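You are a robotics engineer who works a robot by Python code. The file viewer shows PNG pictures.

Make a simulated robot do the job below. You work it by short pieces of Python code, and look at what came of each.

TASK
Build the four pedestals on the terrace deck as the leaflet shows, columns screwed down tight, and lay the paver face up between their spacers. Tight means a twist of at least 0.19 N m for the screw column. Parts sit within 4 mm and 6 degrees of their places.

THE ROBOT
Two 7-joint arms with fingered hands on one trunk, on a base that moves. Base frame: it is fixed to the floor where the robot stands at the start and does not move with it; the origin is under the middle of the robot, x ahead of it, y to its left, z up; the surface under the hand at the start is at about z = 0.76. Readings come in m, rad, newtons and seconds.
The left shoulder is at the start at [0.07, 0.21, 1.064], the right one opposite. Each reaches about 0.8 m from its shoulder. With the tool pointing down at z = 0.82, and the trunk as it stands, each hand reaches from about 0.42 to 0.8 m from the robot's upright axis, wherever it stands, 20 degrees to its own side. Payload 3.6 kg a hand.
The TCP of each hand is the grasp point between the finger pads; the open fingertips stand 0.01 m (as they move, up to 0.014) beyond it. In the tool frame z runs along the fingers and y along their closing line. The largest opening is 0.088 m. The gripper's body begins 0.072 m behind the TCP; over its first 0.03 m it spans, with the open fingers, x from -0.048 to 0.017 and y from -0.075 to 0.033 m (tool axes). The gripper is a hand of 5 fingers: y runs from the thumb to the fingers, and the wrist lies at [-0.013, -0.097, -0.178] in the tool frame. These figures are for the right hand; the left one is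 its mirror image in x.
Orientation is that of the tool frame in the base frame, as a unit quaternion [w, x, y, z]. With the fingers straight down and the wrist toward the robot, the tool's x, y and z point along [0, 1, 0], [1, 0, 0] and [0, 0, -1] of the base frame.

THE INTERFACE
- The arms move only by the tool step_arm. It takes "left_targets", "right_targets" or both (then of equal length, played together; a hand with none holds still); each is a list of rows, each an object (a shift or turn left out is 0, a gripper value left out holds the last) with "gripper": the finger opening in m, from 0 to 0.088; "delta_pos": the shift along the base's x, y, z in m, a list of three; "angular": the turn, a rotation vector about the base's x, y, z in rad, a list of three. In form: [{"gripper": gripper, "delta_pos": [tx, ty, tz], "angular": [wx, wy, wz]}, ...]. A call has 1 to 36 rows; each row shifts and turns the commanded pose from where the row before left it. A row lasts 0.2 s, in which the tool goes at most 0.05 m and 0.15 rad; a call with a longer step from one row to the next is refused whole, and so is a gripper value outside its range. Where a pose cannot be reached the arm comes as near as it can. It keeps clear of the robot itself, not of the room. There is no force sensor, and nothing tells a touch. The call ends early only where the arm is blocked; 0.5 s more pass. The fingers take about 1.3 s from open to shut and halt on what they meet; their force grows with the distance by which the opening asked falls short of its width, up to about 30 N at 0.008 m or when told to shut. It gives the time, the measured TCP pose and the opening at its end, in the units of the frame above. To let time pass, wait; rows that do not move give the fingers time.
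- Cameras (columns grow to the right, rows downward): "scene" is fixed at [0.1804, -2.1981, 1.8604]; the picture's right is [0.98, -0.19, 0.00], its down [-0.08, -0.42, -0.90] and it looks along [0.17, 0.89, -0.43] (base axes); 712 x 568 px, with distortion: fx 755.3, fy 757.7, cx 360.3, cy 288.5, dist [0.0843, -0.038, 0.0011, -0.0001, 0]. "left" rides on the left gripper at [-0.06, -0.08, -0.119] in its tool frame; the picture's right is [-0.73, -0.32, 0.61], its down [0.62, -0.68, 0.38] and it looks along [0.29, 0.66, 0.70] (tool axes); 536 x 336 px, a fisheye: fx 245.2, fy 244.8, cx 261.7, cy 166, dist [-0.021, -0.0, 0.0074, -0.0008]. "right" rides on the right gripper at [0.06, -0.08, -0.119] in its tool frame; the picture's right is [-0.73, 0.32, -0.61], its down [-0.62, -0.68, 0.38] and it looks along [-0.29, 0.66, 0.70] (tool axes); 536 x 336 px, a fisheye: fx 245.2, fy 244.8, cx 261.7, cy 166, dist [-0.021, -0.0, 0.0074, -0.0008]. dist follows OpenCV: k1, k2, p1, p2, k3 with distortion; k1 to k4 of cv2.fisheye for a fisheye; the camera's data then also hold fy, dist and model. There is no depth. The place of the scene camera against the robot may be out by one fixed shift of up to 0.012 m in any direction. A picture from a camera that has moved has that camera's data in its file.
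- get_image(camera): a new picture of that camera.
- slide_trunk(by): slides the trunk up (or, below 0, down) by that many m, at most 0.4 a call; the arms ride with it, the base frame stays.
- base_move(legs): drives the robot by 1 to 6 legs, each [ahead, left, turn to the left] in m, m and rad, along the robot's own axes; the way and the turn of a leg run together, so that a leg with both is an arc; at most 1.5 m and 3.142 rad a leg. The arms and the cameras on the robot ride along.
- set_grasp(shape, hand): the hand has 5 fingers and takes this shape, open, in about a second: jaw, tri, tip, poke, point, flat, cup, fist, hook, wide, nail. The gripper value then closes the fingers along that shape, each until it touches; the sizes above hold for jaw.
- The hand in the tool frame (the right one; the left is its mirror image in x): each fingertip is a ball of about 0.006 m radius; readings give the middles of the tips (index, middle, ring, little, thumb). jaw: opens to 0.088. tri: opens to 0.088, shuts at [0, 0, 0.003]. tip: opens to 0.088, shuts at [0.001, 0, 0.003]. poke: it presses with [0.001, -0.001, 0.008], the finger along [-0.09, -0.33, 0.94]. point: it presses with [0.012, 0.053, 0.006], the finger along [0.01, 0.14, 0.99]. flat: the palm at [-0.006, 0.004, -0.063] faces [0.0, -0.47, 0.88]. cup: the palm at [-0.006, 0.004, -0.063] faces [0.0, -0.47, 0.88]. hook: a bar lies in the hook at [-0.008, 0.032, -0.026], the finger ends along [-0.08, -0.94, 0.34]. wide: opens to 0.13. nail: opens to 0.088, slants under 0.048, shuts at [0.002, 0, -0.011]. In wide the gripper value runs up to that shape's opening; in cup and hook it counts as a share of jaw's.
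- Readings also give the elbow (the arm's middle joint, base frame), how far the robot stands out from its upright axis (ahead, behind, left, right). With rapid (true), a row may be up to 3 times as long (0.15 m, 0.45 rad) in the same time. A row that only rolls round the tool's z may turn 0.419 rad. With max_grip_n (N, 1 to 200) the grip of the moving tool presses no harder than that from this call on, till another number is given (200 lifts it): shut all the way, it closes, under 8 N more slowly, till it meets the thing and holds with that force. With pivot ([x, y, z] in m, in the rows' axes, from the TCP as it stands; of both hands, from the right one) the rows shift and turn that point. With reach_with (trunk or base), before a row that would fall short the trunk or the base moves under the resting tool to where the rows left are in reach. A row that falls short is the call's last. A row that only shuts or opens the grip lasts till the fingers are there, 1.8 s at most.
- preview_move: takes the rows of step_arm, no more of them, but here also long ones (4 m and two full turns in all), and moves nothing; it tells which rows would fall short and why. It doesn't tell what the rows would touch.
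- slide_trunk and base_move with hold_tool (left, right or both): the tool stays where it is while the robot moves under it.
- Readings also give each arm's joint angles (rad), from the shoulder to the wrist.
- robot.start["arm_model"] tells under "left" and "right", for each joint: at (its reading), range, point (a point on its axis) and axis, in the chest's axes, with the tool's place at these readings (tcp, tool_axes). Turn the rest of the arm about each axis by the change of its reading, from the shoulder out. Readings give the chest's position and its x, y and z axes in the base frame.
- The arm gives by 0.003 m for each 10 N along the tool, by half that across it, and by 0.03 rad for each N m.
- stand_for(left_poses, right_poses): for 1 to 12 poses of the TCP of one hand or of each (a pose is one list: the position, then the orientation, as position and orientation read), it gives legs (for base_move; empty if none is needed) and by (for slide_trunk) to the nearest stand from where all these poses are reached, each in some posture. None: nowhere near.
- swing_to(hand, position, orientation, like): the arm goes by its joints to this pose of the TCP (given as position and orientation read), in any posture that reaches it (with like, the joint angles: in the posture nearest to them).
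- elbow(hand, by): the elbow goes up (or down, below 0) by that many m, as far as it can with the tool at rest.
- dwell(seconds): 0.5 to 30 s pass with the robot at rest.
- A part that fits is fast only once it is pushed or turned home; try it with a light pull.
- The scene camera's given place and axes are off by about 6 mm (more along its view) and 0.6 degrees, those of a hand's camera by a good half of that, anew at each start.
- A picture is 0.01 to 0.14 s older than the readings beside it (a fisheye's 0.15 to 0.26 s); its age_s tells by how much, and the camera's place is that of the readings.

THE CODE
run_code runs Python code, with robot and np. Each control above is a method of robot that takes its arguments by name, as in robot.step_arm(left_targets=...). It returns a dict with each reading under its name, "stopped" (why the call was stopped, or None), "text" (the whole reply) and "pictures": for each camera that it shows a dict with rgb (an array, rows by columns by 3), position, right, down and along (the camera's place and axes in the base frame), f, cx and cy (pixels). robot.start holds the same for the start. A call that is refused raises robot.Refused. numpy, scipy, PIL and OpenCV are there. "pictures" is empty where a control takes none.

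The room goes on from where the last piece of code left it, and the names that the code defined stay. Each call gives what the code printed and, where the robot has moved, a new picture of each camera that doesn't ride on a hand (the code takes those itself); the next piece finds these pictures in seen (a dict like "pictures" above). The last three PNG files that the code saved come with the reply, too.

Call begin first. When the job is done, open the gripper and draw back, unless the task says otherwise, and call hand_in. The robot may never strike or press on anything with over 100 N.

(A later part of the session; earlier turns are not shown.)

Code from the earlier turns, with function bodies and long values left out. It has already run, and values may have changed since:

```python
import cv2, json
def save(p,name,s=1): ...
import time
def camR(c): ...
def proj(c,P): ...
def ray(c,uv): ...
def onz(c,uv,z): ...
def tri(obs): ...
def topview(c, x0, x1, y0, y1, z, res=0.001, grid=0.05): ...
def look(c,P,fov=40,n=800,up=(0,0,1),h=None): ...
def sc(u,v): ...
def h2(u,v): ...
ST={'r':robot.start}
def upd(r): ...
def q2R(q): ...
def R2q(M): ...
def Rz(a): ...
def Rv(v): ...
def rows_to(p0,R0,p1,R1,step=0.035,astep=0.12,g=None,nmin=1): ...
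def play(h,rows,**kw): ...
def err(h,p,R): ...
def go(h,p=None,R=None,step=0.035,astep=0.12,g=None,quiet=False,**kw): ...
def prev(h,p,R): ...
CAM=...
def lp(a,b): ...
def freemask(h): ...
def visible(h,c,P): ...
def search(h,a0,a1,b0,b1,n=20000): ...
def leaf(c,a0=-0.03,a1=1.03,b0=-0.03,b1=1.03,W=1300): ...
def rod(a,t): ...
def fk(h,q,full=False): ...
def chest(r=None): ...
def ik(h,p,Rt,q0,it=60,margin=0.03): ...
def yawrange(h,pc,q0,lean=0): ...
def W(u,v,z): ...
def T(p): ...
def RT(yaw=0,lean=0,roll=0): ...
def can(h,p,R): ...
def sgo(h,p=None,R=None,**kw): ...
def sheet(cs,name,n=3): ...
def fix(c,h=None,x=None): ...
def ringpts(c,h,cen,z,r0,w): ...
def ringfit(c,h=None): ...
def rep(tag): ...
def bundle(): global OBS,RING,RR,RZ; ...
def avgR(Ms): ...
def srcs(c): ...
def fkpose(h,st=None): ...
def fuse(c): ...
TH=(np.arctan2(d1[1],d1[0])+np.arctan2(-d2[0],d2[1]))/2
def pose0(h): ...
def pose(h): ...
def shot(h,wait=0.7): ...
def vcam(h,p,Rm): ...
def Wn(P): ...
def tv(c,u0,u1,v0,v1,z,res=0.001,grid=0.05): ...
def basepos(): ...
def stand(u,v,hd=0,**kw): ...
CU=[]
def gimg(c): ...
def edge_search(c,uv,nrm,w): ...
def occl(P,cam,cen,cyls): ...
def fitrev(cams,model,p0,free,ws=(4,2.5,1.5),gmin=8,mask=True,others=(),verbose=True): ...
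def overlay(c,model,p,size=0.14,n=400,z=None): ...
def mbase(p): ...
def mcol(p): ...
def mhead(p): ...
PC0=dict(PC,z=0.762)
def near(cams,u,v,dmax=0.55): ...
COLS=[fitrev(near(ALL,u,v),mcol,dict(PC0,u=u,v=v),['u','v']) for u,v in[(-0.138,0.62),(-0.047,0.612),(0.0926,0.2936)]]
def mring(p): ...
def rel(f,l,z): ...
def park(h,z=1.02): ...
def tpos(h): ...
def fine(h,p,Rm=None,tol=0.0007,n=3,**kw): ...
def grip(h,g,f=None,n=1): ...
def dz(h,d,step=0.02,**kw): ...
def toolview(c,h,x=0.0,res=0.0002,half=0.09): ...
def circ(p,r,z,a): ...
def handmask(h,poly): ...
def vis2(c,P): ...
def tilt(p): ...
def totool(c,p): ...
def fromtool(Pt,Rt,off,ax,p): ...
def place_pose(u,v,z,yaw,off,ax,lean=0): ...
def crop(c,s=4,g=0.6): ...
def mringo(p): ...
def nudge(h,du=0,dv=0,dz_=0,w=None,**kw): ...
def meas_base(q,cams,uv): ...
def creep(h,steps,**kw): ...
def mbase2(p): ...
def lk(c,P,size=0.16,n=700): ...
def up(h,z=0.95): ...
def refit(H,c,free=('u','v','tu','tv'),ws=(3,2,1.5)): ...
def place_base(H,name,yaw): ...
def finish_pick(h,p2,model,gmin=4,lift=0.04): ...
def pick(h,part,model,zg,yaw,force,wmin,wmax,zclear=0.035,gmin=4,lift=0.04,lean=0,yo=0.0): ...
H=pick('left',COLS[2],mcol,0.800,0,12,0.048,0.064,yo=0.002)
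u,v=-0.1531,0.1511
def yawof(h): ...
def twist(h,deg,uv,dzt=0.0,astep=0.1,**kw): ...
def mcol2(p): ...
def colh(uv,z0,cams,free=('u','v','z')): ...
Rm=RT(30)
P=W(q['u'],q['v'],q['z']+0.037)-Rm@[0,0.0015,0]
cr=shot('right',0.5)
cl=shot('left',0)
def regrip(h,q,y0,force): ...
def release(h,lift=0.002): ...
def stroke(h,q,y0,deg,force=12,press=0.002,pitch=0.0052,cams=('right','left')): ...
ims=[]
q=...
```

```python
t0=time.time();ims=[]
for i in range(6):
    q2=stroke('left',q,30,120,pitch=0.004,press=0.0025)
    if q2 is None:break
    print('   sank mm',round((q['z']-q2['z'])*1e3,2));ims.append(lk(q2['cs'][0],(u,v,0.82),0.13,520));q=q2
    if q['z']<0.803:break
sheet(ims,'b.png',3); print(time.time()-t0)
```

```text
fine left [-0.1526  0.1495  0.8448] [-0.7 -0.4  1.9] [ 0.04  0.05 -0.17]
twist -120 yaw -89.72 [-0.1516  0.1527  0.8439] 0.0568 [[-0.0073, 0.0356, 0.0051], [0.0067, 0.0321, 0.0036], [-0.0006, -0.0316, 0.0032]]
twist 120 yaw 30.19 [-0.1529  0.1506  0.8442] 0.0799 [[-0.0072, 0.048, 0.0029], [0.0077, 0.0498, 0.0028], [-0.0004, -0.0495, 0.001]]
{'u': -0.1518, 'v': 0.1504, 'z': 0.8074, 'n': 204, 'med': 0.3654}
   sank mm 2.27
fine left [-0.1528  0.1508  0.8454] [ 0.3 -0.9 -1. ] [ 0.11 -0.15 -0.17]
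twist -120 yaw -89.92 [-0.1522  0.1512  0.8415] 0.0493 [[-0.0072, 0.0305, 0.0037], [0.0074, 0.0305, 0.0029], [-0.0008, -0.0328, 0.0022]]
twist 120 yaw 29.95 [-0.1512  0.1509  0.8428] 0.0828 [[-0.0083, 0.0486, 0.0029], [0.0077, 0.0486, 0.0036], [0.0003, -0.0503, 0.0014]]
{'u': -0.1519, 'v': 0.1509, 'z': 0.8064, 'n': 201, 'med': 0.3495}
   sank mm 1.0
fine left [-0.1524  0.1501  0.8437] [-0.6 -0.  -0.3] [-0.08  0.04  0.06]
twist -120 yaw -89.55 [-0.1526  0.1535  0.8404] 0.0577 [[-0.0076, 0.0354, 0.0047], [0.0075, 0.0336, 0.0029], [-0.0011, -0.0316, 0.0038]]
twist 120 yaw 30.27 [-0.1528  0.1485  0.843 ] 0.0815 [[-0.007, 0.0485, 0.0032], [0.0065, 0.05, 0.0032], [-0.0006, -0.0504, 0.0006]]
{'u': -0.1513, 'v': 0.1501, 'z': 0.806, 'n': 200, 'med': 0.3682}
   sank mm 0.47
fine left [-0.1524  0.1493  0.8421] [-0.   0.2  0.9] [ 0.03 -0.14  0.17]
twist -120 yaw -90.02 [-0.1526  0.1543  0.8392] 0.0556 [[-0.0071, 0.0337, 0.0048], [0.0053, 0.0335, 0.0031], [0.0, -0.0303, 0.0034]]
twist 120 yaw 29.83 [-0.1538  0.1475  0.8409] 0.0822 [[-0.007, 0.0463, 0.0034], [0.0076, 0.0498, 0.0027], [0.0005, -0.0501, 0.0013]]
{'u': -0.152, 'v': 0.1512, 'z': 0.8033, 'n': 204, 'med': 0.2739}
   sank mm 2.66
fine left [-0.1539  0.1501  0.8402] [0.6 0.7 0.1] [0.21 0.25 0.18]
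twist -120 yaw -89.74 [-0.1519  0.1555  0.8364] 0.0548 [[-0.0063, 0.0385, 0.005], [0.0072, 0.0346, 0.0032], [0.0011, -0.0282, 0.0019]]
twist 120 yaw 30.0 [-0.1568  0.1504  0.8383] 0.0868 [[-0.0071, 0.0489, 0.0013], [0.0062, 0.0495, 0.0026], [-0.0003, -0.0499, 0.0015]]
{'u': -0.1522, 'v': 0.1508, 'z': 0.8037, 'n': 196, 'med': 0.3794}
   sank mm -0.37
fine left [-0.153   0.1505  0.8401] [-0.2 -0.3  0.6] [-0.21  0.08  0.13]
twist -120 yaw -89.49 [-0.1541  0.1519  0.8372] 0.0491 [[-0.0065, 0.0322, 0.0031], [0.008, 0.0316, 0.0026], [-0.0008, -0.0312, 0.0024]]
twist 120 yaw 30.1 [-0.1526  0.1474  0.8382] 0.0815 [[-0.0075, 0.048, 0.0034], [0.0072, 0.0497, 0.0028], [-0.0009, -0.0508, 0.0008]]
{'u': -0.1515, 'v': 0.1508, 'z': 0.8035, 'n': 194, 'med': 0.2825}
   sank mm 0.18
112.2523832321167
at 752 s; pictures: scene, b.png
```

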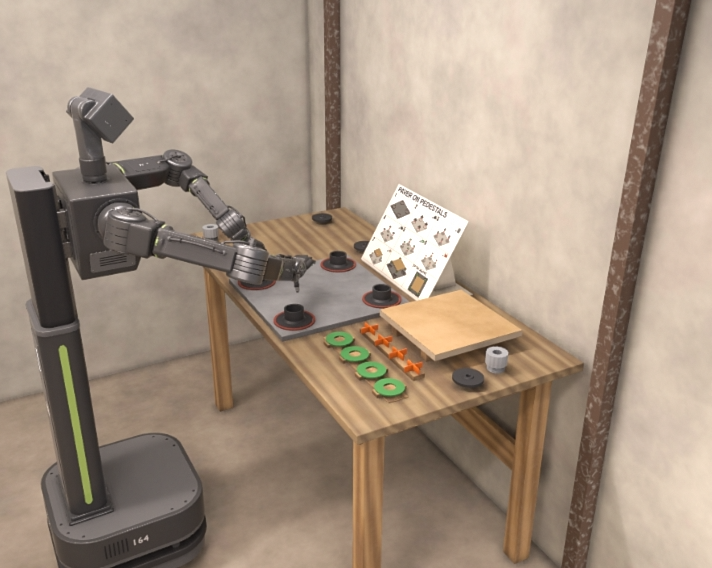

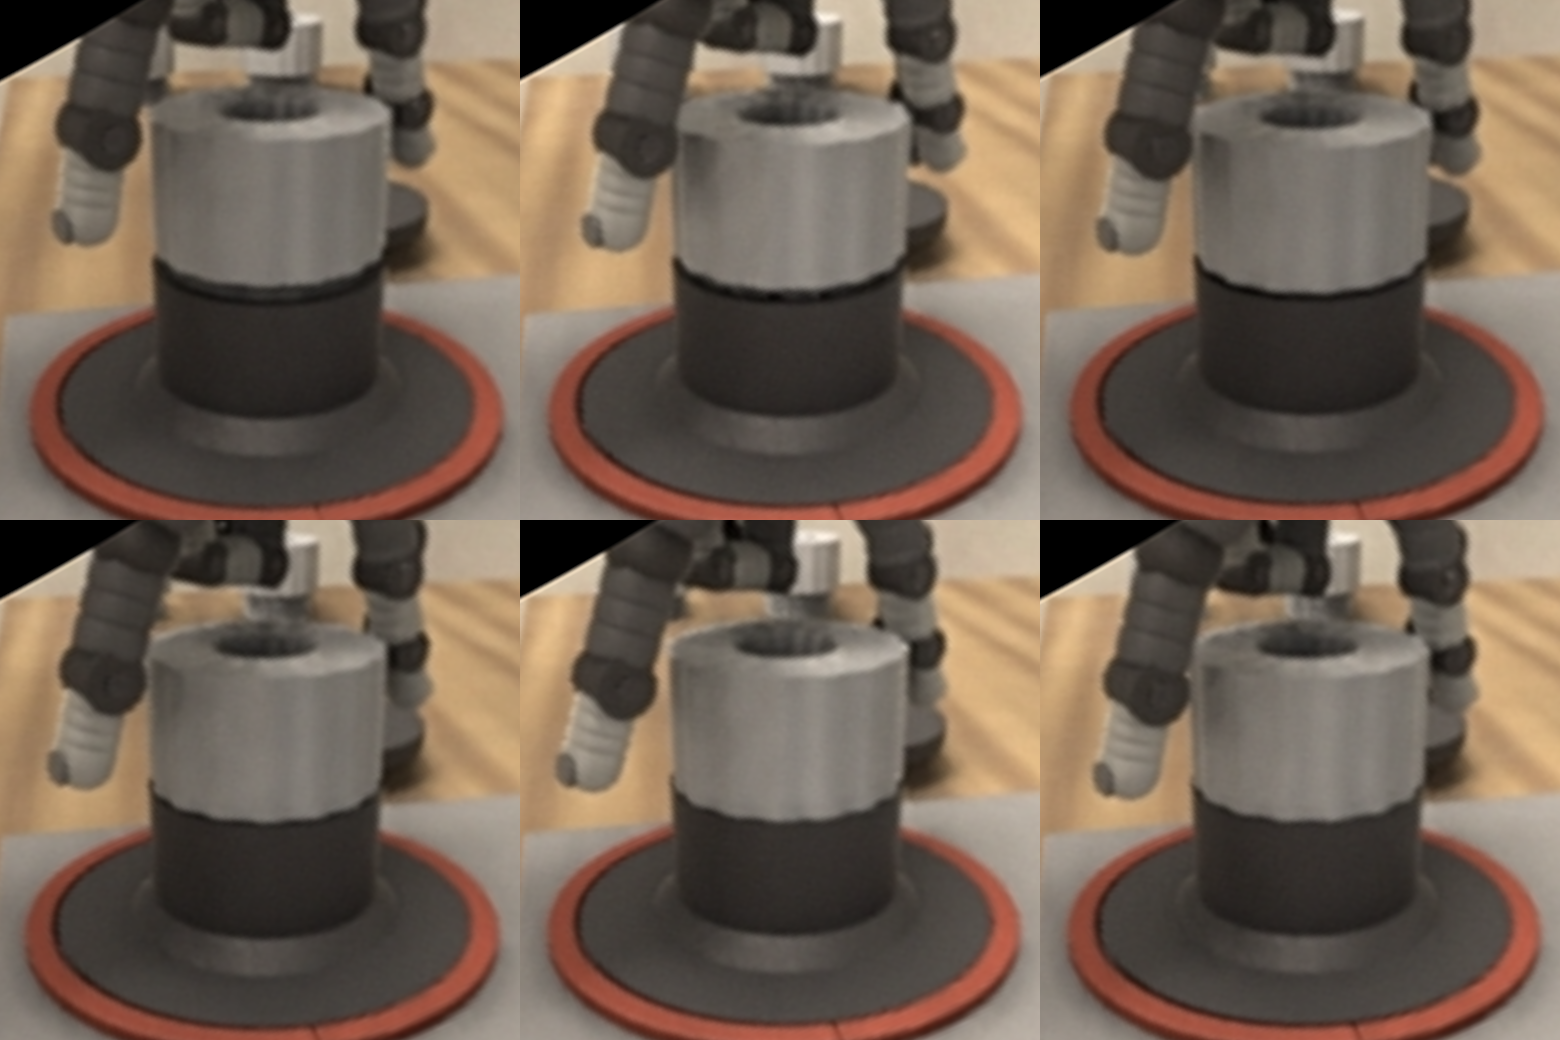

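```python
def flute(c,q,N=None,show=False):
    ztop=q['z']+q['h'];a=np.radians(np.arange(0,360,1.0));rs=np.arange(0.017,0.0275,0.001)
    P=np.stack([q['u']+rs[:,None]*np.cos(a),q['v']+rs[:,None]*np.sin(a),np.full((len(rs),360),ztop)],-1)
    uv=proj(c,Wn(P)).astype(np.float32);g=c['rgb'].astype(np.float32).mean(-1)
    V=cv2.remap(g,uv[...,0],uv[...,1],cv2.INTER_CUBIC).mean(0);ok=vis2(c,Wn(P)).all(0)
    # outer edge radius, too
    E=circ(q,0.029,ztop,a);e=proj(c,Wn(E));n=proj(c,Wn(circ(q,0.030,ztop,a)))-e;sc_=np.linalg.norm(n,axis=1);n/=sc_[:,None]
    s,gm=edge_search(c,e,n,4);rr=s/sc_;ok2=vis2(c,Wn(E))&(gm>4)
    from scipy.ndimage import gaussian_filter1d as gf
    def hp(x,m): return (x-gf(x*m,9,mode='wrap')/np.maximum(gf(m*1.0,9,mode='wrap'),1e-3))*m
    x1=hp(np.log(V+5),ok);x2=hp(rr,ok2)
    if N is None: return [(k,round(abs((x1*np.exp(-1j*k*a)).sum()),2),round(abs((x2*np.exp(-1j*k*a)).sum()),1)) for k in range(10,26)]
    z1=(x1*np.exp(1j*N*a)).sum();z2=(x2*np.exp(1j*N*a)).sum()
    return np.round([np.degrees(np.angle(z2))/N,abs(z2),np.degrees(np.angle(z1))/N,abs(z1)],2)
print(flute(CU[3],COLS[2]));print(flute(q['cs'][1],q))
w=regrip('left',q,10,12);nudge('left',0,0,-0.0025)
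ims=[];FS=[]
for i in range(5):
    if i: twist('left',-6,(q['u'],q['v']),0,astep=0.06)
    c=shot('left',0.5);FS.append((yawof('left'),c));ims.append(tv(c,q['u']-0.05,q['u']+0.05,q['v']-0.05,q['v']+0.05,q['z']+q['h'],0.00025,0)[:400,:400])
release('left',0.0025)
sheet(ims,'b.png',3)
```

```text
[(10, np.float64(0.09), np.float64(5.0)), (11, np.float64(0.1), np.float64(7.4)), (12, np.float64(0.03), np.float64(8.1)), (13, np.float64(0.06), np.float64(11.4)), (14, np.float64(0.56), np.float64(11.5)), (15, np.float64(1.97), np.float64(3.1)), (16, np.float64(1.15), np.float64(80.1)), (17, np.float64(2.62), np.float64(14.3)), (18, np.float64(0.43), np.float64(9.0)), (19, np.float64(0.18), np.float64(9.6)), (20, np.float64(0.15), np.float64(7.0)), (21, np.float64(0.06), np.float64(15.1)), (22, np.float64(0.06), np.float64(6.5)), (23, np.float64(0.04), np.float64(3.5)), (24, np.float64(0.04), np.float64(4.5)), (25, np.float64(0.06), np.float64(2.9))]
[(10, np.float64(1.09), np.float64(5.9)), (11, np.float64(0.91), np.float64(7.9)), (12, np.float64(0.23), np.float64(10.4)), (13, np.float64(0.51), np.float64(13.8)), (14, np.float64(0.67), np.float64(16.5)), (15, np.float64(0.39), np.float64(16.6)), (16, np.float64(0.76), np.float64(13.6)), (17, np.float64(1.13), np.float64(8.9)), (18, np.float64(0.95), np.float64(5.3)), (19, np.float64(0.46), np.float64(4.3)), (20, np.float64(0.41), np.float64(3.6)), (21, np.float64(0.48), np.float64(3.7)), (22, np.float64(0.22), np.float64(6.3)), (23, np.float64(0.21), np.float64(8.4)), (24, np.float64(0.32), np.float64(8.2)), (25, np.float64(0.16), np.float64(6.0))]
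Traceback (most recent call last):
  File "code45", line 17, in <module>
    w=regrip('left',q,10,12);nudge('left',0,0,-0.0025)
  File "code43", line 4, in regrip
    fine(h,P,Rm,tol=0.0012,n=2)
    ~~~~^^^^^^^^^^^^^^^^^^^^^^^
  File "code20", line 17, in fine
    play(h,[dict(delta_pos=(0.8*e).tolist(),angular=(0.8*w).tolist())],**kw)
    ~~~~^^^^^^^^^^^^^^^^^^^^^^^^^^^^^^^^^^^^^^^^^^^^^^^^^^^^^^^^^^^^^^^^^^^^
  File "code4", line 14, in play
    r=upd(robot.step_arm(**{h+'_targets':rows[i:i+36]},**kw))
          ~~~~~~~~~~~~~~^^^^^^^^^^^^^^^^^^^^^^^^^^^^^^^^^^^^
Refused: row 1 steps farther than a row can; nothing moved
at 754 s; pictures: scene
```

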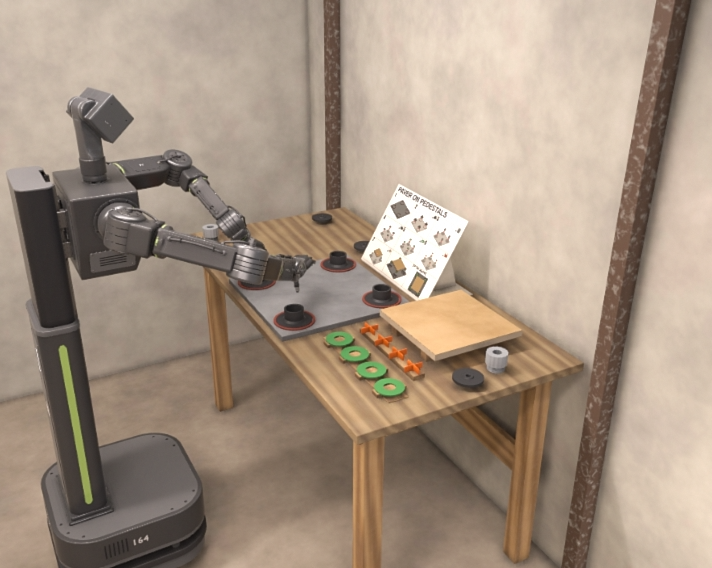

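```python
def regrip(h,q,y0,force):
    if abs(yawof(h)-y0)>2: twist(h,y0-yawof(h),(q['u'],q['v']),0,astep=0.12)
    Rm=RT(y0);P=W(q['u'],q['v'],q['z']+0.037)-Rm@[0,0.0012,0]
    fine(h,P,Rm,tol=0.0012,n=2)
    r=play(h,[dict(gripper=0.0)],max_grip_n=force);upd(robot.dwell(seconds=0.5))
    return ST['r'][h+'_grip_width']
def topcol(c,q,n=400): return cv2.resize(tv(c,q['u']-0.04,q['u']+0.04,q['v']-0.04,q['v']+0.04,q['z']+q['h'],0.0002,0)[:400,:400],(n,n))
w=regrip('left',q,-40,12);nudge('left',0,0,-0.0025)
ims=[]
for i in range(6):
    if i: twist('left',-6,(q['u'],q['v']),0,astep=0.06)
    c=shot('left',0.5);qq=fitrev([c],mcol2,q,['u','v'],mask=vis2,gmin=4,ws=(3,2,1.5),verbose=False);print('  yaw',round(yawof('left'),2),'flute',flute(c,qq,16));ims.append(topcol(c,qq))
release('left',0.0025)
sheet(ims,'b.png',3)
```

```text
twist -70.09555451967087 yaw -39.96 [-0.1551  0.1525  0.8373] 0.0815 [[-0.0075, 0.048, 0.0034], [0.0072, 0.0497, 0.0028], [-0.0009, -0.0508, 0.0008]]
fine left [-0.1521  0.1511  0.841 ] [-0.4  0.3 -0.5] [-0.28 -0.11 -0.01]
  yaw -39.93 flute [ 3.13 36.54 -8.68  1.61]
twist -6 yaw -45.39 [-0.1546  0.1525  0.8401] 0.0555 [[-0.0071, 0.036, 0.0055], [0.0084, 0.0338, 0.0031], [-0.0021, -0.0298, 0.0018]]
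  yaw -45.4 flute [-0.89 29.43  8.62  2.05]
twist -6 yaw -51.58 [-0.1539  0.154   0.84  ] 0.0556 [[-0.0071, 0.036, 0.0055], [0.0084, 0.0338, 0.0031], [0.0001, -0.0307, 0.0022]]
  yaw -51.58 flute [-6.21 36.95  2.57  1.83]
twist -6 yaw -57.74 [-0.1538  0.1541  0.8398] 0.0555 [[-0.0071, 0.036, 0.0055], [0.0084, 0.0338, 0.0031], [-0.0008, -0.0308, 0.0018]]
  yaw -57.81 flute [ 9.9  37.74 -3.73  2.03]
twist -6 yaw -63.84 [-0.1534  0.154   0.84  ] 0.0567 [[-0.0067, 0.0351, 0.0066], [0.0073, 0.0336, 0.0035], [-0.0003, -0.0304, 0.0019]]
  yaw -63.83 flute [  2.09  31.25 -10.47   1.89]
twist -6 yaw -69.65 [-0.1531  0.1542  0.8391] 0.057 [[-0.0073, 0.0354, 0.0045], [0.008, 0.0325, 0.0033], [-0.0022, -0.0306, 0.003]]
  yaw -69.65 flute [-0.47 36.67  8.58  1.31]
at 780 s; pictures: scene, b.png
```

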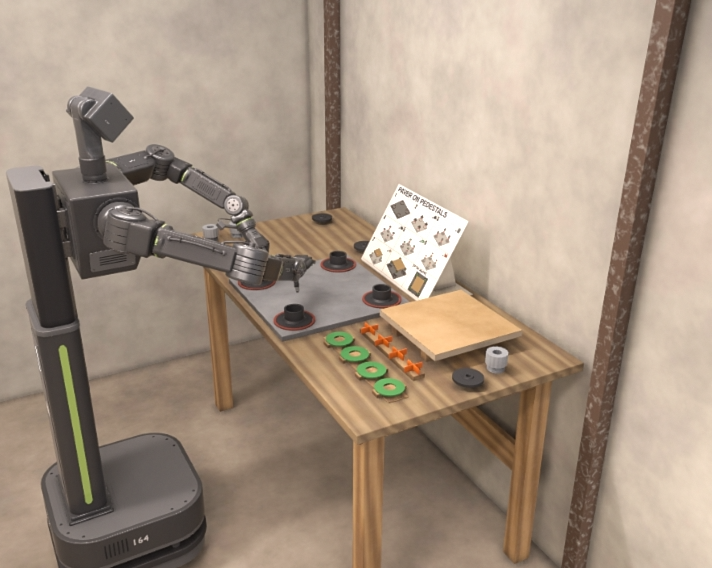

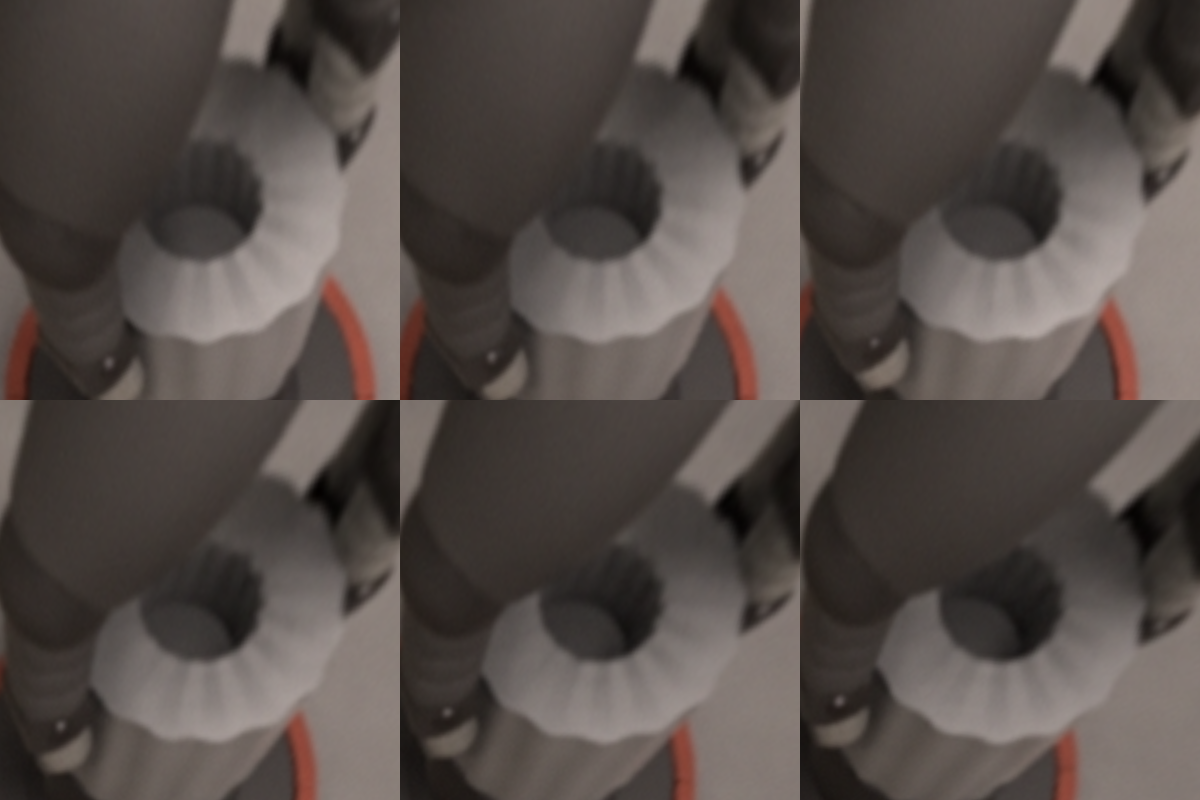

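```python
sgo('right',W(-0.10,-0.02,0.90),RT(60,22))
r=upd(robot.set_grasp(shape='point',hand='right'));upd(robot.dwell(seconds=1));r=ST['r'];print(r['right_fingertips'],r['right_grip_width'])
def tipW(h,i=0):
    p,Rm=pose(h);return T(p+Rm@np.array(ST['r'][h+'_fingertips'][i]))
def holdpose(h,uv,az,z,lean=22,rad=0.046,yaw=None):
    Rm=RT(az-180 if yaw is None else yaw,lean);tip=np.array(ST['r'][h+'_fingertips'][0])
    return W(uv[0]+rad*np.cos(np.radians(az)),uv[1]+rad*np.sin(np.radians(az)),z)-Rm@tip,Rm
P,Rm=holdpose('right',(q['u'],q['v']),250,0.79)
print(T(P),[T(P+Rm@np.array(t)).round(3) for t in r['right_fingertips']],'cam',T(P+Rm@CAM['right'][0]),'wrist',T(P+Rm@[-0.013,-0.097,-0.178]))
print(can('right',P,Rm))
P,Rm=holdpose('right',(q['u'],q['v']),250,0.83,rad=0.075)
sgo('right',P,Rm,step=0.015)
cr=shot('right');cl=shot('left',0);save(np.hstack([cr['rgb'],cl['rgb']]),'a.png',1.5)
```

```text
right at [ 0.4052 -0.0387  0.9002] err mm [ 0.4  2.9 -0.2] deg [-0.6 -0.2  0.1] grip 0.0876 t 780.8
[[0.0105, 0.0499, 0.0018], [-0.0083, -0.0061, -0.048], [-0.0212, -0.0076, -0.0532], [-0.0309, -0.0088, -0.0561], [0.0148, 0.0261, -0.0229]] 0.0
[-0.1734  0.0598  0.773 ] [array([-0.167,  0.108,  0.79 ]), array([-0.174,  0.035,  0.815]), array([-0.163,  0.027,  0.819]), array([-0.154,  0.022,  0.822]), array([-0.182,  0.08 ,  0.804])] cam [-0.2707 -0.0308  0.854 ] wrist [-0.2147 -0.0918  0.9017]
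(True, 'every row is in reach')
right at [ 0.3104 -0.0083  0.8146] err mm [-0.1 -2.3 -1.6] deg [-0.   0.3  0.2] grip 0.0 t 785.8
at 786 s; pictures: scene, a.png
```

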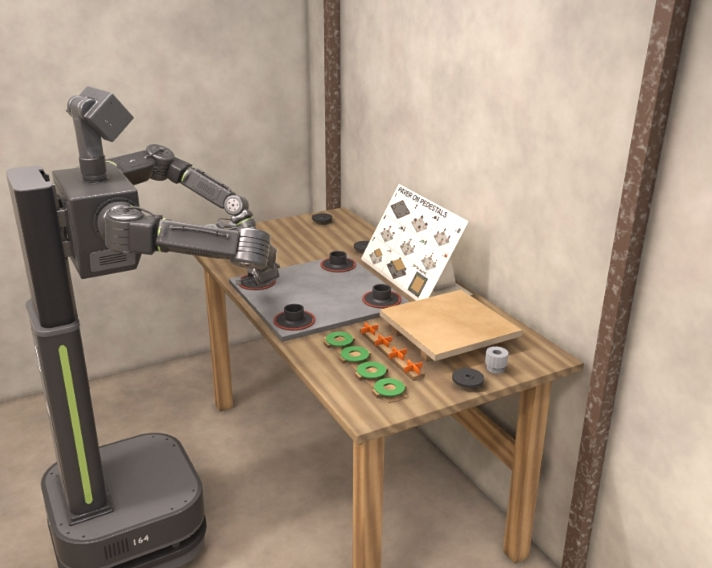

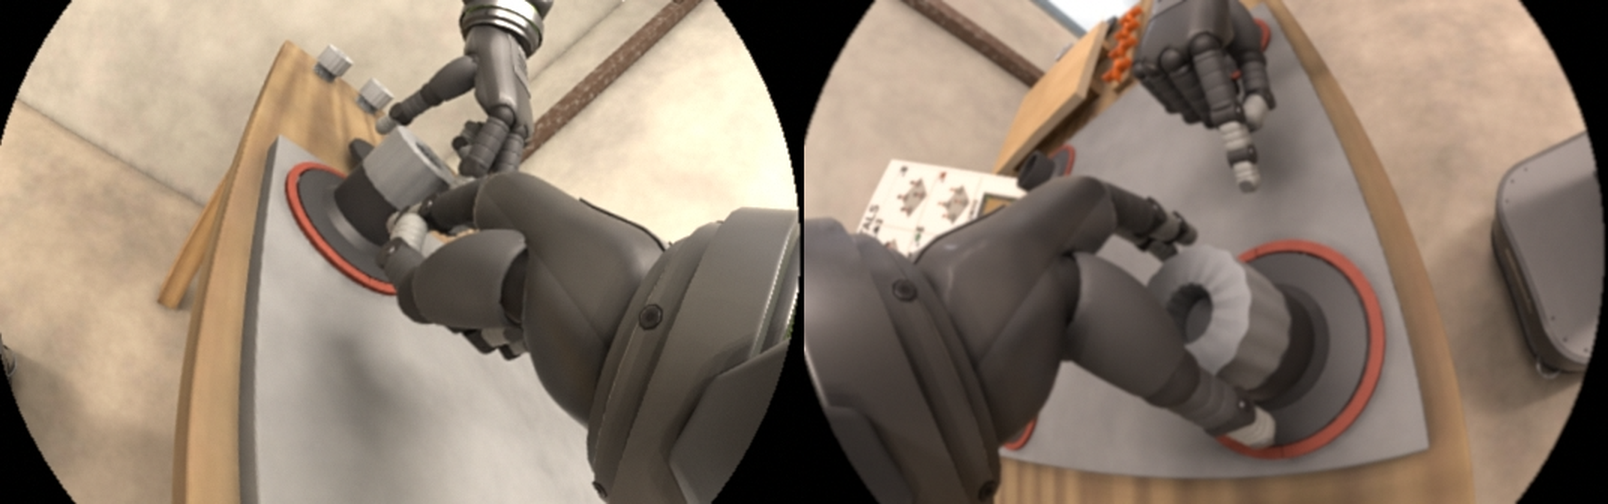

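```python
uv=(q['u'],q['v'])
twist('left',-30-yawof('left'),uv,0,astep=0.12)
P,Rm=holdpose('right',uv,245,0.80,lean=17);sgo('right',P,Rm,step=0.006);fine('right',P,Rm,tol=0.001)
cl=shot('left');ims=[lk(cl,(uv[0]-0.02,uv[1]-0.04,0.79),0.13,600)]
for d in(-0.005,-0.004,-0.002,-0.002,-0.002,-0.002):
    nudge('right',0,0,d);upd(robot.dwell(seconds=0.5));print(d,tpos('right'),tipW('right'),ST['r']['right_fingertips'][0])
cl=shot('left');cr=shot('right',0);ims+=[lk(cl,(uv[0]-0.02,uv[1]-0.04,0.79),0.13,600),lk(cr,(uv[0]-0.02,uv[1]-0.04,0.79),0.13,600)]
sheet(ims,'b.png',3);save(np.hstack([cr['rgb'],cl['rgb']]),'a.png',1.5)
```

```text
twist 40.10610220701611 yaw -29.88 [-0.1534  0.1529  0.8402] 0.0862 [[-0.0075, 0.0497, 0.0024], [0.0071, 0.0504, 0.0028], [-0.0002, -0.0492, 0.0016]]
right at [0.3045 0.0147 0.7861] err mm [-1.2  2.2  1. ] deg [ 0.1 -0.2 -0.1] grip 0.0 t 790.6
fine right [-0.1822  0.0601  0.7874] [ 0.1  0.8 -0.3] [-0.25  0.28  0.36]
-0.005 [-0.1824  0.0609  0.7815] [-0.1713  0.109   0.7946] [0.0105, 0.0499, 0.0018]
-0.004 [-0.1829  0.0602  0.7789] [-0.1718  0.1083  0.792 ] [0.0105, 0.0499, 0.0018]
-0.002 [-0.1832  0.0617  0.777 ] [-0.1721  0.1098  0.7901] [0.0105, 0.0499, 0.0018]
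-0.002 [-0.1837  0.0609  0.774 ] [-0.1725  0.1106  0.7891] [0.0111, 0.052, 0.0004]
-0.002 [-0.1826  0.0612  0.7725] [-0.1715  0.1118  0.7886] [0.0116, 0.053, -0.0004]
-0.002 [-0.1825  0.061   0.7711] [-0.1709  0.1115  0.787 ] [0.0112, 0.0531, 0.0001]
at 803 s; pictures: scene, b.png, a.png
```

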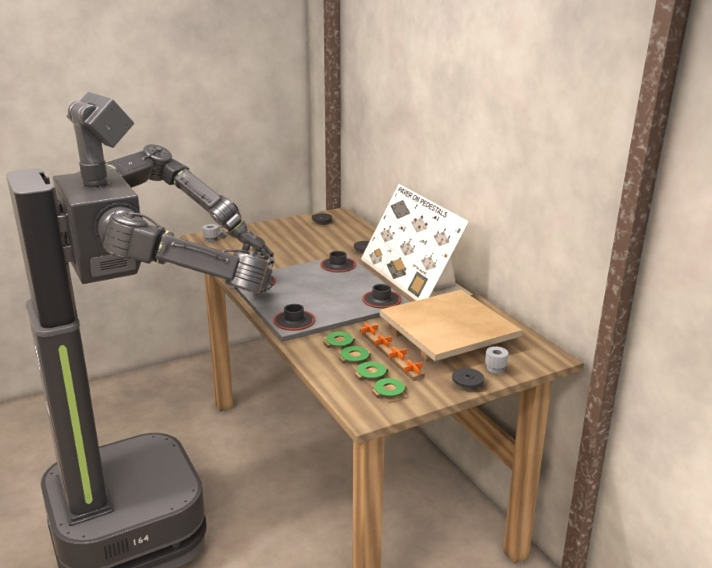

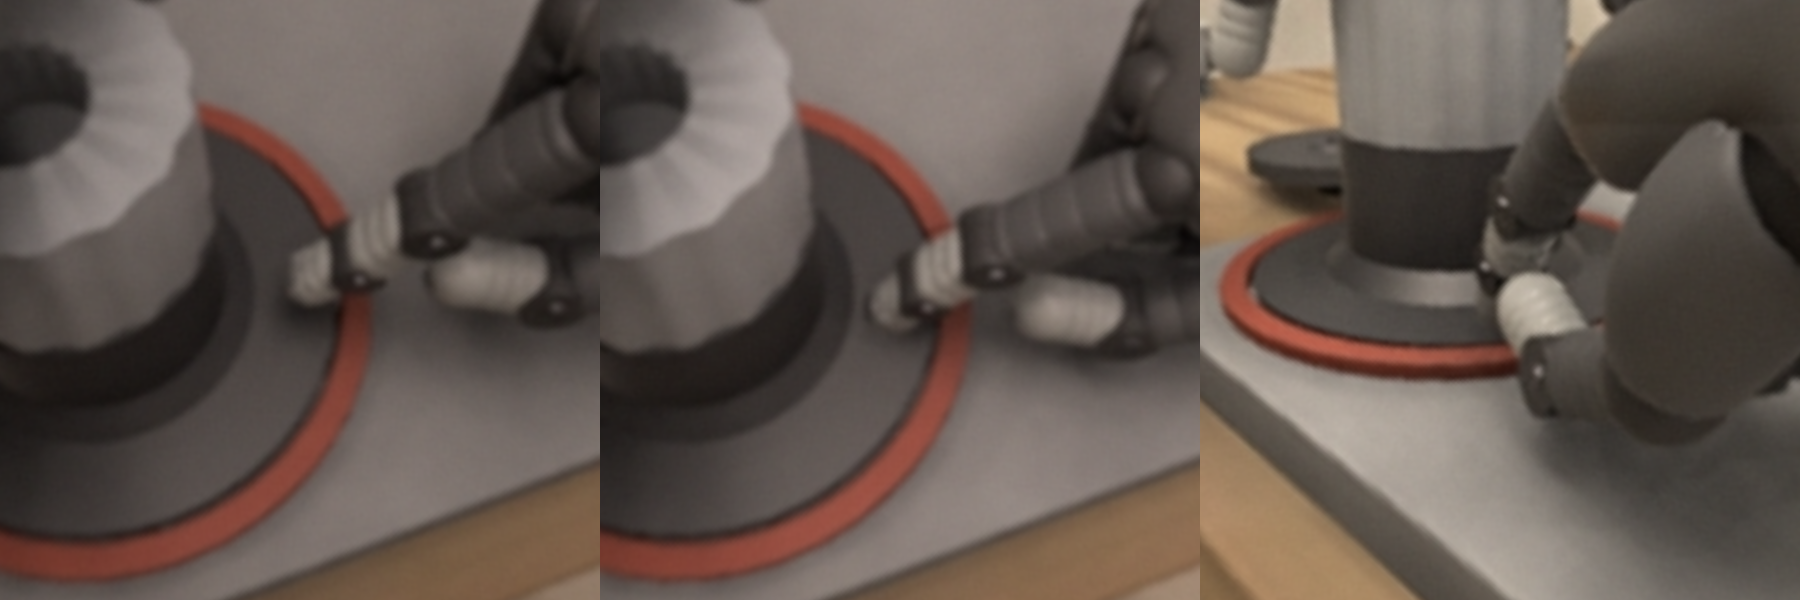

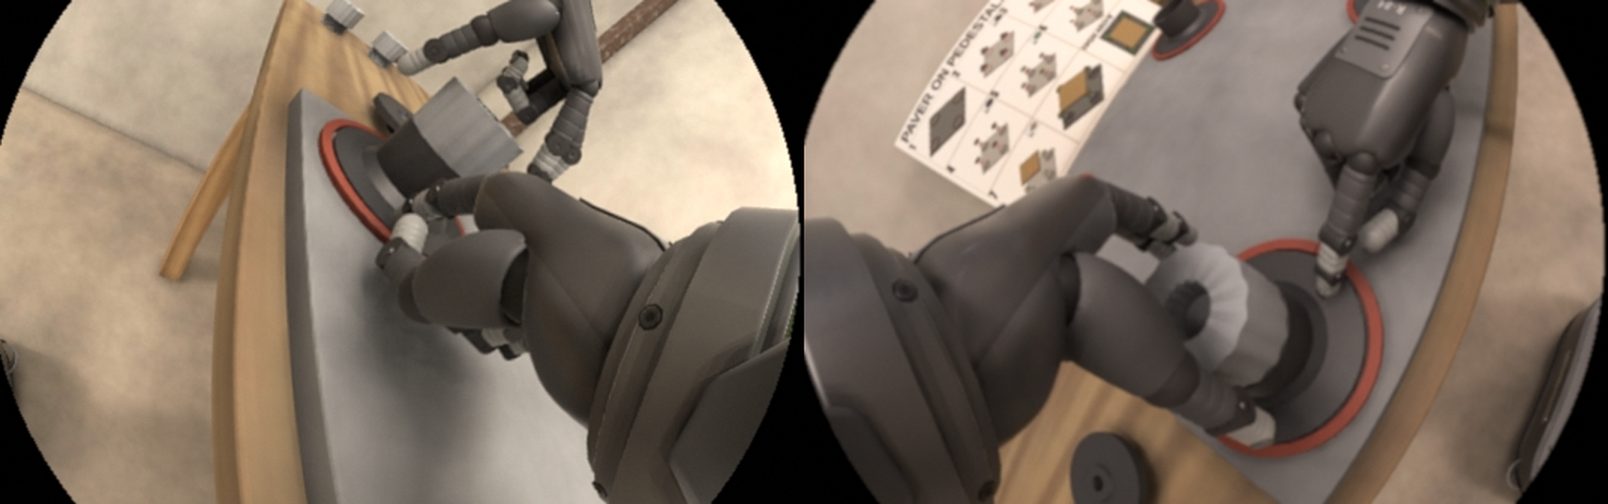

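```python
def wrap(x,per=22.5): return (x+per/2)%per-per/2
def tighten(h,q,y0,force,steps,press=0.003,hold=None,rel_=True):
    w=regrip(h,q,y0,force);print('w',w)
    nudge(h,0,0,-press);ims=[];cmd=0;tot=0;ph0=None;ya=None
    for d in [0]+list(steps):
        if d:
            p,Rm=pose(h);r=p-W(q['u'],q['v'],p[2]);n=int(np.ceil(abs(d)/3));a=np.radians(-d)/n
            play(h,[dict(delta_pos=(Rz(a*(i+1))@r-Rz(a*i)@r).tolist(),angular=[0,0,float(a)]) for i in range(n)]);cmd+=d
        c=shot(h,0.7);qq=fitrev([c],mcol2,q,['u','v'],mask=vis2,gmin=4,ws=(3,2,1.5),verbose=False);f=flute(c,qq,16)
        y=c['Rm'][:,1];yw=np.degrees(np.arctan2(y[1],y[0])-TH)
        ph=np.degrees(np.angle(np.exp(16j*np.radians(f[0]))+0.7*np.exp(16j*np.radians(f[2]+11.25))))/16 if h=='left' else f[0]
        if ph0 is not None: tot+=wrap(ph0-ph-0.5*d)+0.5*d
        else: ya=yw
        ph0=ph
        print('cmd',cmd,'hand',round(ya-yw,2),'lag',round(cmd-(ya-yw),2),'column',round(tot,1),f,'tips',np.array(ST['r'][h+'_fingertips'])[[0,1,4],:2].tolist(),ST['r'][h+'_grip_width'],'hold',tipW(hold) if hold else '')
        ims.append(c)
        if ST['r']['stopped']:break
    if rel_:
        release(h,press);c=shot(h,0.5);y=c['Rm'][:,1];yw=np.degrees(np.arctan2(y[1],y[0])-TH)
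        qq=fitrev([c],mcol2,q,['u','v'],mask=vis2,gmin=4,ws=(3,2,1.5),verbose=False);f=flute(c,qq,16)
        print('released: hand',round(ya-yw,2),'column',round(tot+wrap(ph0-f[0]),1),f);ims.append(c)
    return ims
nudge('right',0,0,-0.003);upd(robot.dwell(seconds=0.5));print(tpos('right'),tipW('right'),ST['r']['right_fingertips'][0])
cs=tighten('left',q,-30,12,[4]*6,hold='right')
sheet([lk(c,(q['u']-0.01,q['v']-0.02,0.82),0.15,400) for c in cs],'b.png',4)
```

```text
[-0.1826  0.0617  0.7701] [-0.1719  0.1131  0.7872] [0.0123, 0.0539, -0.0007]
fine left [-0.1524  0.1517  0.8396] [ 0.  -0.4  0.9] [-0.15  0.14  0.33]
w 0.0503
cmd 0 hand 0.0 lag 0.0 column 0 [-3.74 28.45  6.06  1.71] tips [[-0.0072, 0.0307], [0.0071, 0.0316], [0.0003, -0.033]] 0.0503 hold [-0.172   0.1118  0.786 ]
cmd 4 hand 3.49 lag 0.51 column 0.9 [-4.85 17.24  5.43  1.49] tips [[-0.0072, 0.0307], [0.0076, 0.0318], [-0.002, -0.0329]] 0.0502 hold [-0.1718  0.1114  0.7863]
cmd 8 hand 7.45 lag 0.55 column 2.8 [-6.05 22.71  2.62  0.77] tips [[-0.0081, 0.0308], [0.0076, 0.0318], [-0.0008, -0.0323]] 0.0508 hold [-0.1721  0.1122  0.7872]
cmd 12 hand 11.24 lag 0.76 column 7.9 [11.11 14.45 -2.26  1.05] tips [[-0.0081, 0.0308], [0.0076, 0.0318], [-0.0003, -0.0331]] 0.0505 hold [-0.1736  0.113   0.7869]
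cmd 16 hand 15.22 lag 0.78 column 11.0 [ 8.21 16.79 -5.5   1.27] tips [[-0.0082, 0.0302], [0.0082, 0.0296], [0.0005, -0.0336]] 0.0493 hold [-0.1736  0.1124  0.7868]
cmd 20 hand 19.1 lag 0.9 column 13.7 [ 5.48 15.6  -8.14  1.23] tips [[-0.0082, 0.0302], [0.0082, 0.0296], [0.0002, -0.0332]] 0.0497 hold [-0.1716  0.1122  0.7851]
cmd 24 hand 23.26 lag 0.74 column 13.5 [ 6.13 20.42 -8.82  1.29] tips [[-0.0082, 0.0302], [0.0082, 0.0296], [-0.0015, -0.0328]] 0.0491 hold [-0.1731  0.1133  0.7868]
released: hand 23.99 column 17.8 [ 0.34 28.17 11.05  0.94]
at 825 s; pictures: scene, b.png
```

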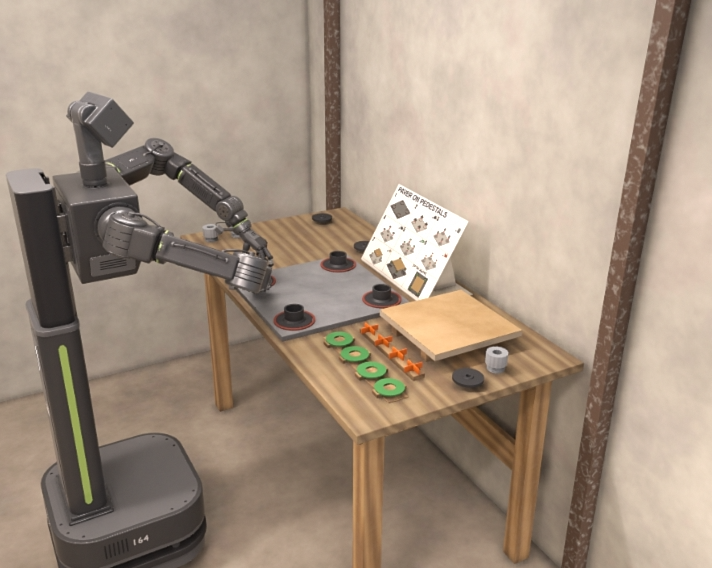

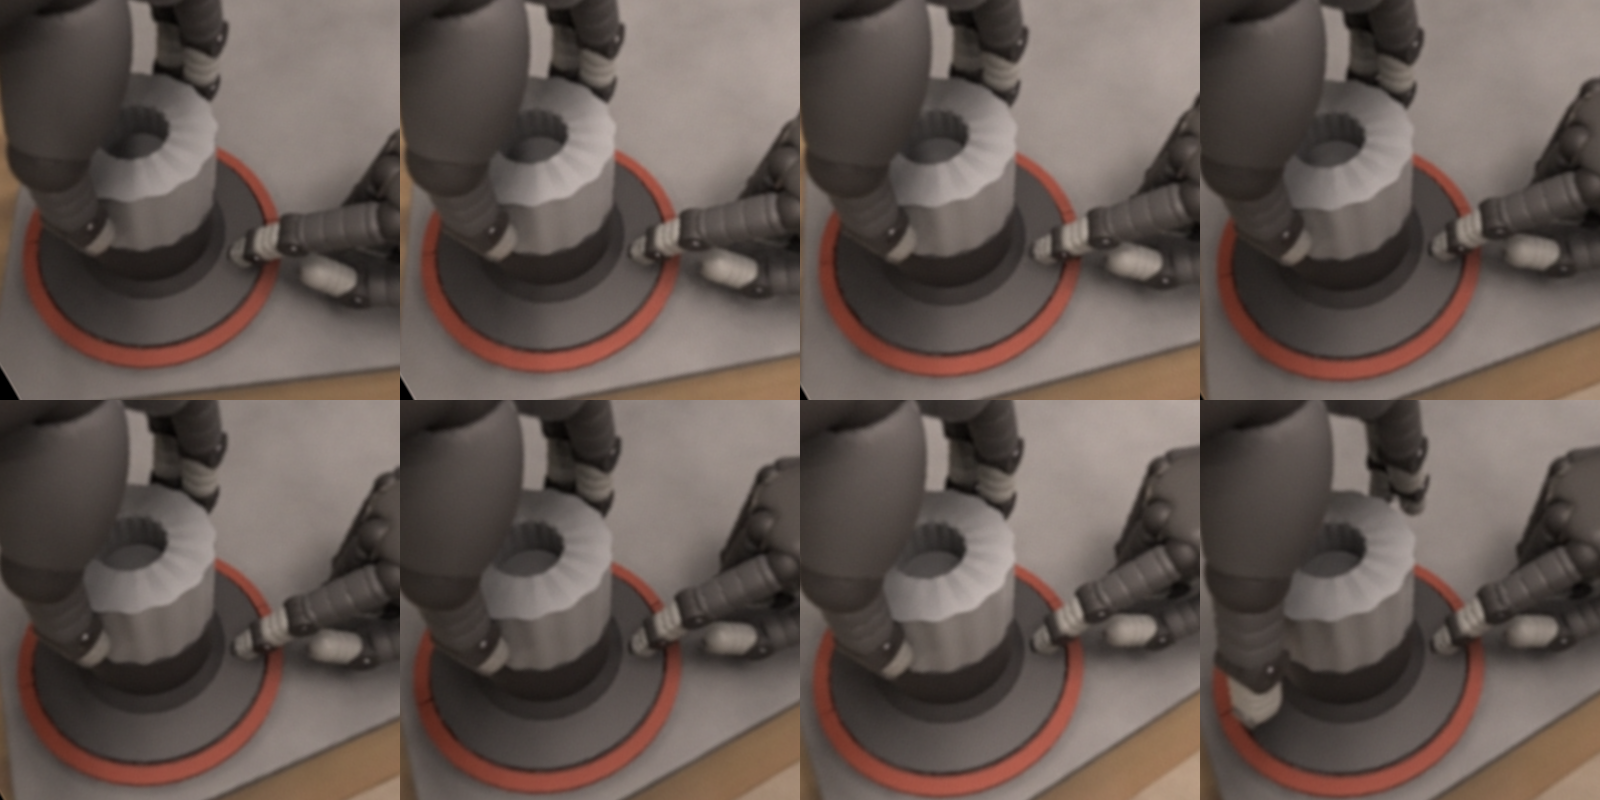

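```python
from scipy.ndimage import gaussian_filter1d as gf
def sidephase(c,q,lo=-50,hi=25,strip=False):
    cam=T(c['position']);ac=np.arctan2(cam[1]-q['v'],cam[0]-q['u'])
    if c['hand']=='left': lo,hi=-hi,-lo
    a=ac+np.radians(np.arange(lo,hi,0.5));zs=q['z']+q['hs']+np.arange(0.003,0.012,0.001)
    P=np.stack([np.tile(q['u']+0.029*np.cos(a),(len(zs),1)),np.tile(q['v']+0.029*np.sin(a),(len(zs),1)),np.tile(zs[:,None],(1,len(a)))],-1)
    uv=proj(c,Wn(P)).astype(np.float32);V=np.log(5+cv2.remap(c['rgb'].astype(np.float32).mean(-1),uv[...,0],uv[...,1],cv2.INTER_CUBIC).mean(0))
    x=(V-gf(V,16,mode='nearest'))*np.hanning(len(a));z=(x*np.exp(16j*a)).sum()
    return round(np.degrees(np.angle(z))/16,2),round(abs(z),2)
def tighten(h,q,y0,force,steps,press=0.003,hold=None):
    w=regrip(h,q,y0,force);print('w',w)
    nudge(h,0,0,-press);ims=[];cmd=0;tot=0;ph0=None;ya=None;ref=None
    for d in [0]+list(steps)+[None]:
        if d is None: release(h,press);d=0;print('released')
        if d:
            p,Rm=pose(h);r=p-W(q['u'],q['v'],p[2]);n=int(np.ceil(abs(d)/3));a=np.radians(-d)/n
            play(h,[dict(delta_pos=(Rz(a*(i+1))@r-Rz(a*i)@r).tolist(),angular=[0,0,float(a)]) for i in range(n)]);cmd+=d
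            if ST['r']['stopped']:break
        c=shot(h,0.7);c2=shot(hold,0)
        if ref is None: ref=c2
        c2=dict(c2,**{k:ref[k] for k in('position','right','down','along')})
        ph,am=sidephase(c2,q)
        y=c['Rm'][:,1];yw=np.degrees(np.arctan2(y[1],y[0])-TH)
        if ph0 is not None: tot+=wrap(ph0-ph-0.5*d)+0.5*d
        else: ya=yw
        ph0=ph
        print('cmd',cmd,'hand',round(ya-yw,2),'lag',round(cmd-(ya-yw),2),'column',round(tot,1),am,'w',ST['r'][h+'_grip_width'],'hold',tipW(hold))
        ims.append((c,c2))
    return ims
cs=tighten('left',q,-30,12,[4]*6,hold='right')
sheet([lk(c[1],(q['u'],q['v'],0.82),0.11,400) for c in cs],'b.png',4)
```

```text
twist 24.335342436824163 yaw -29.86 [-0.1524  0.1508  0.842 ] 0.0826 [[-0.0084, 0.0493, 0.0028], [0.0062, 0.0505, 0.0039], [-0.0003, -0.0514, 0.0013]]
fine left [-0.1531  0.1512  0.8401] [0.5 0.3 0.4] [ 0.03  0.12 -0.14]
w 0.0506
cmd 0 hand 0.0 lag 0.0 column 0 0.35 w 0.0505 hold [-0.1718  0.1125  0.7873]
cmd 4 hand 3.62 lag 0.38 column 0.0 0.37 w 0.0489 hold [-0.1736  0.1126  0.7856]
cmd 8 hand 6.97 lag 1.03 column 0.9 0.37 w 0.0485 hold [-0.1728  0.1132  0.787 ]
cmd 12 hand 11.19 lag 0.81 column -1.5 0.24 w 0.0491 hold [-0.1737  0.1129  0.7876]
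cmd 16 hand 15.13 lag 0.87 column -0.5 0.24 w 0.049 hold [-0.1751  0.1125  0.7856]
cmd 20 hand 18.93 lag 1.07 column 1.8 0.36 w 0.0486 hold [-0.1744  0.1131  0.7861]
cmd 24 hand 23.13 lag 0.87 column 2.6 0.35 w 0.0487 hold [-0.1751  0.1135  0.7861]
released
cmd 24 hand 23.98 lag 0.02 column 2.8 0.35 w 0.0799 hold [-0.1747  0.1132  0.7858]
at 849 s; pictures: scene, b.png
```

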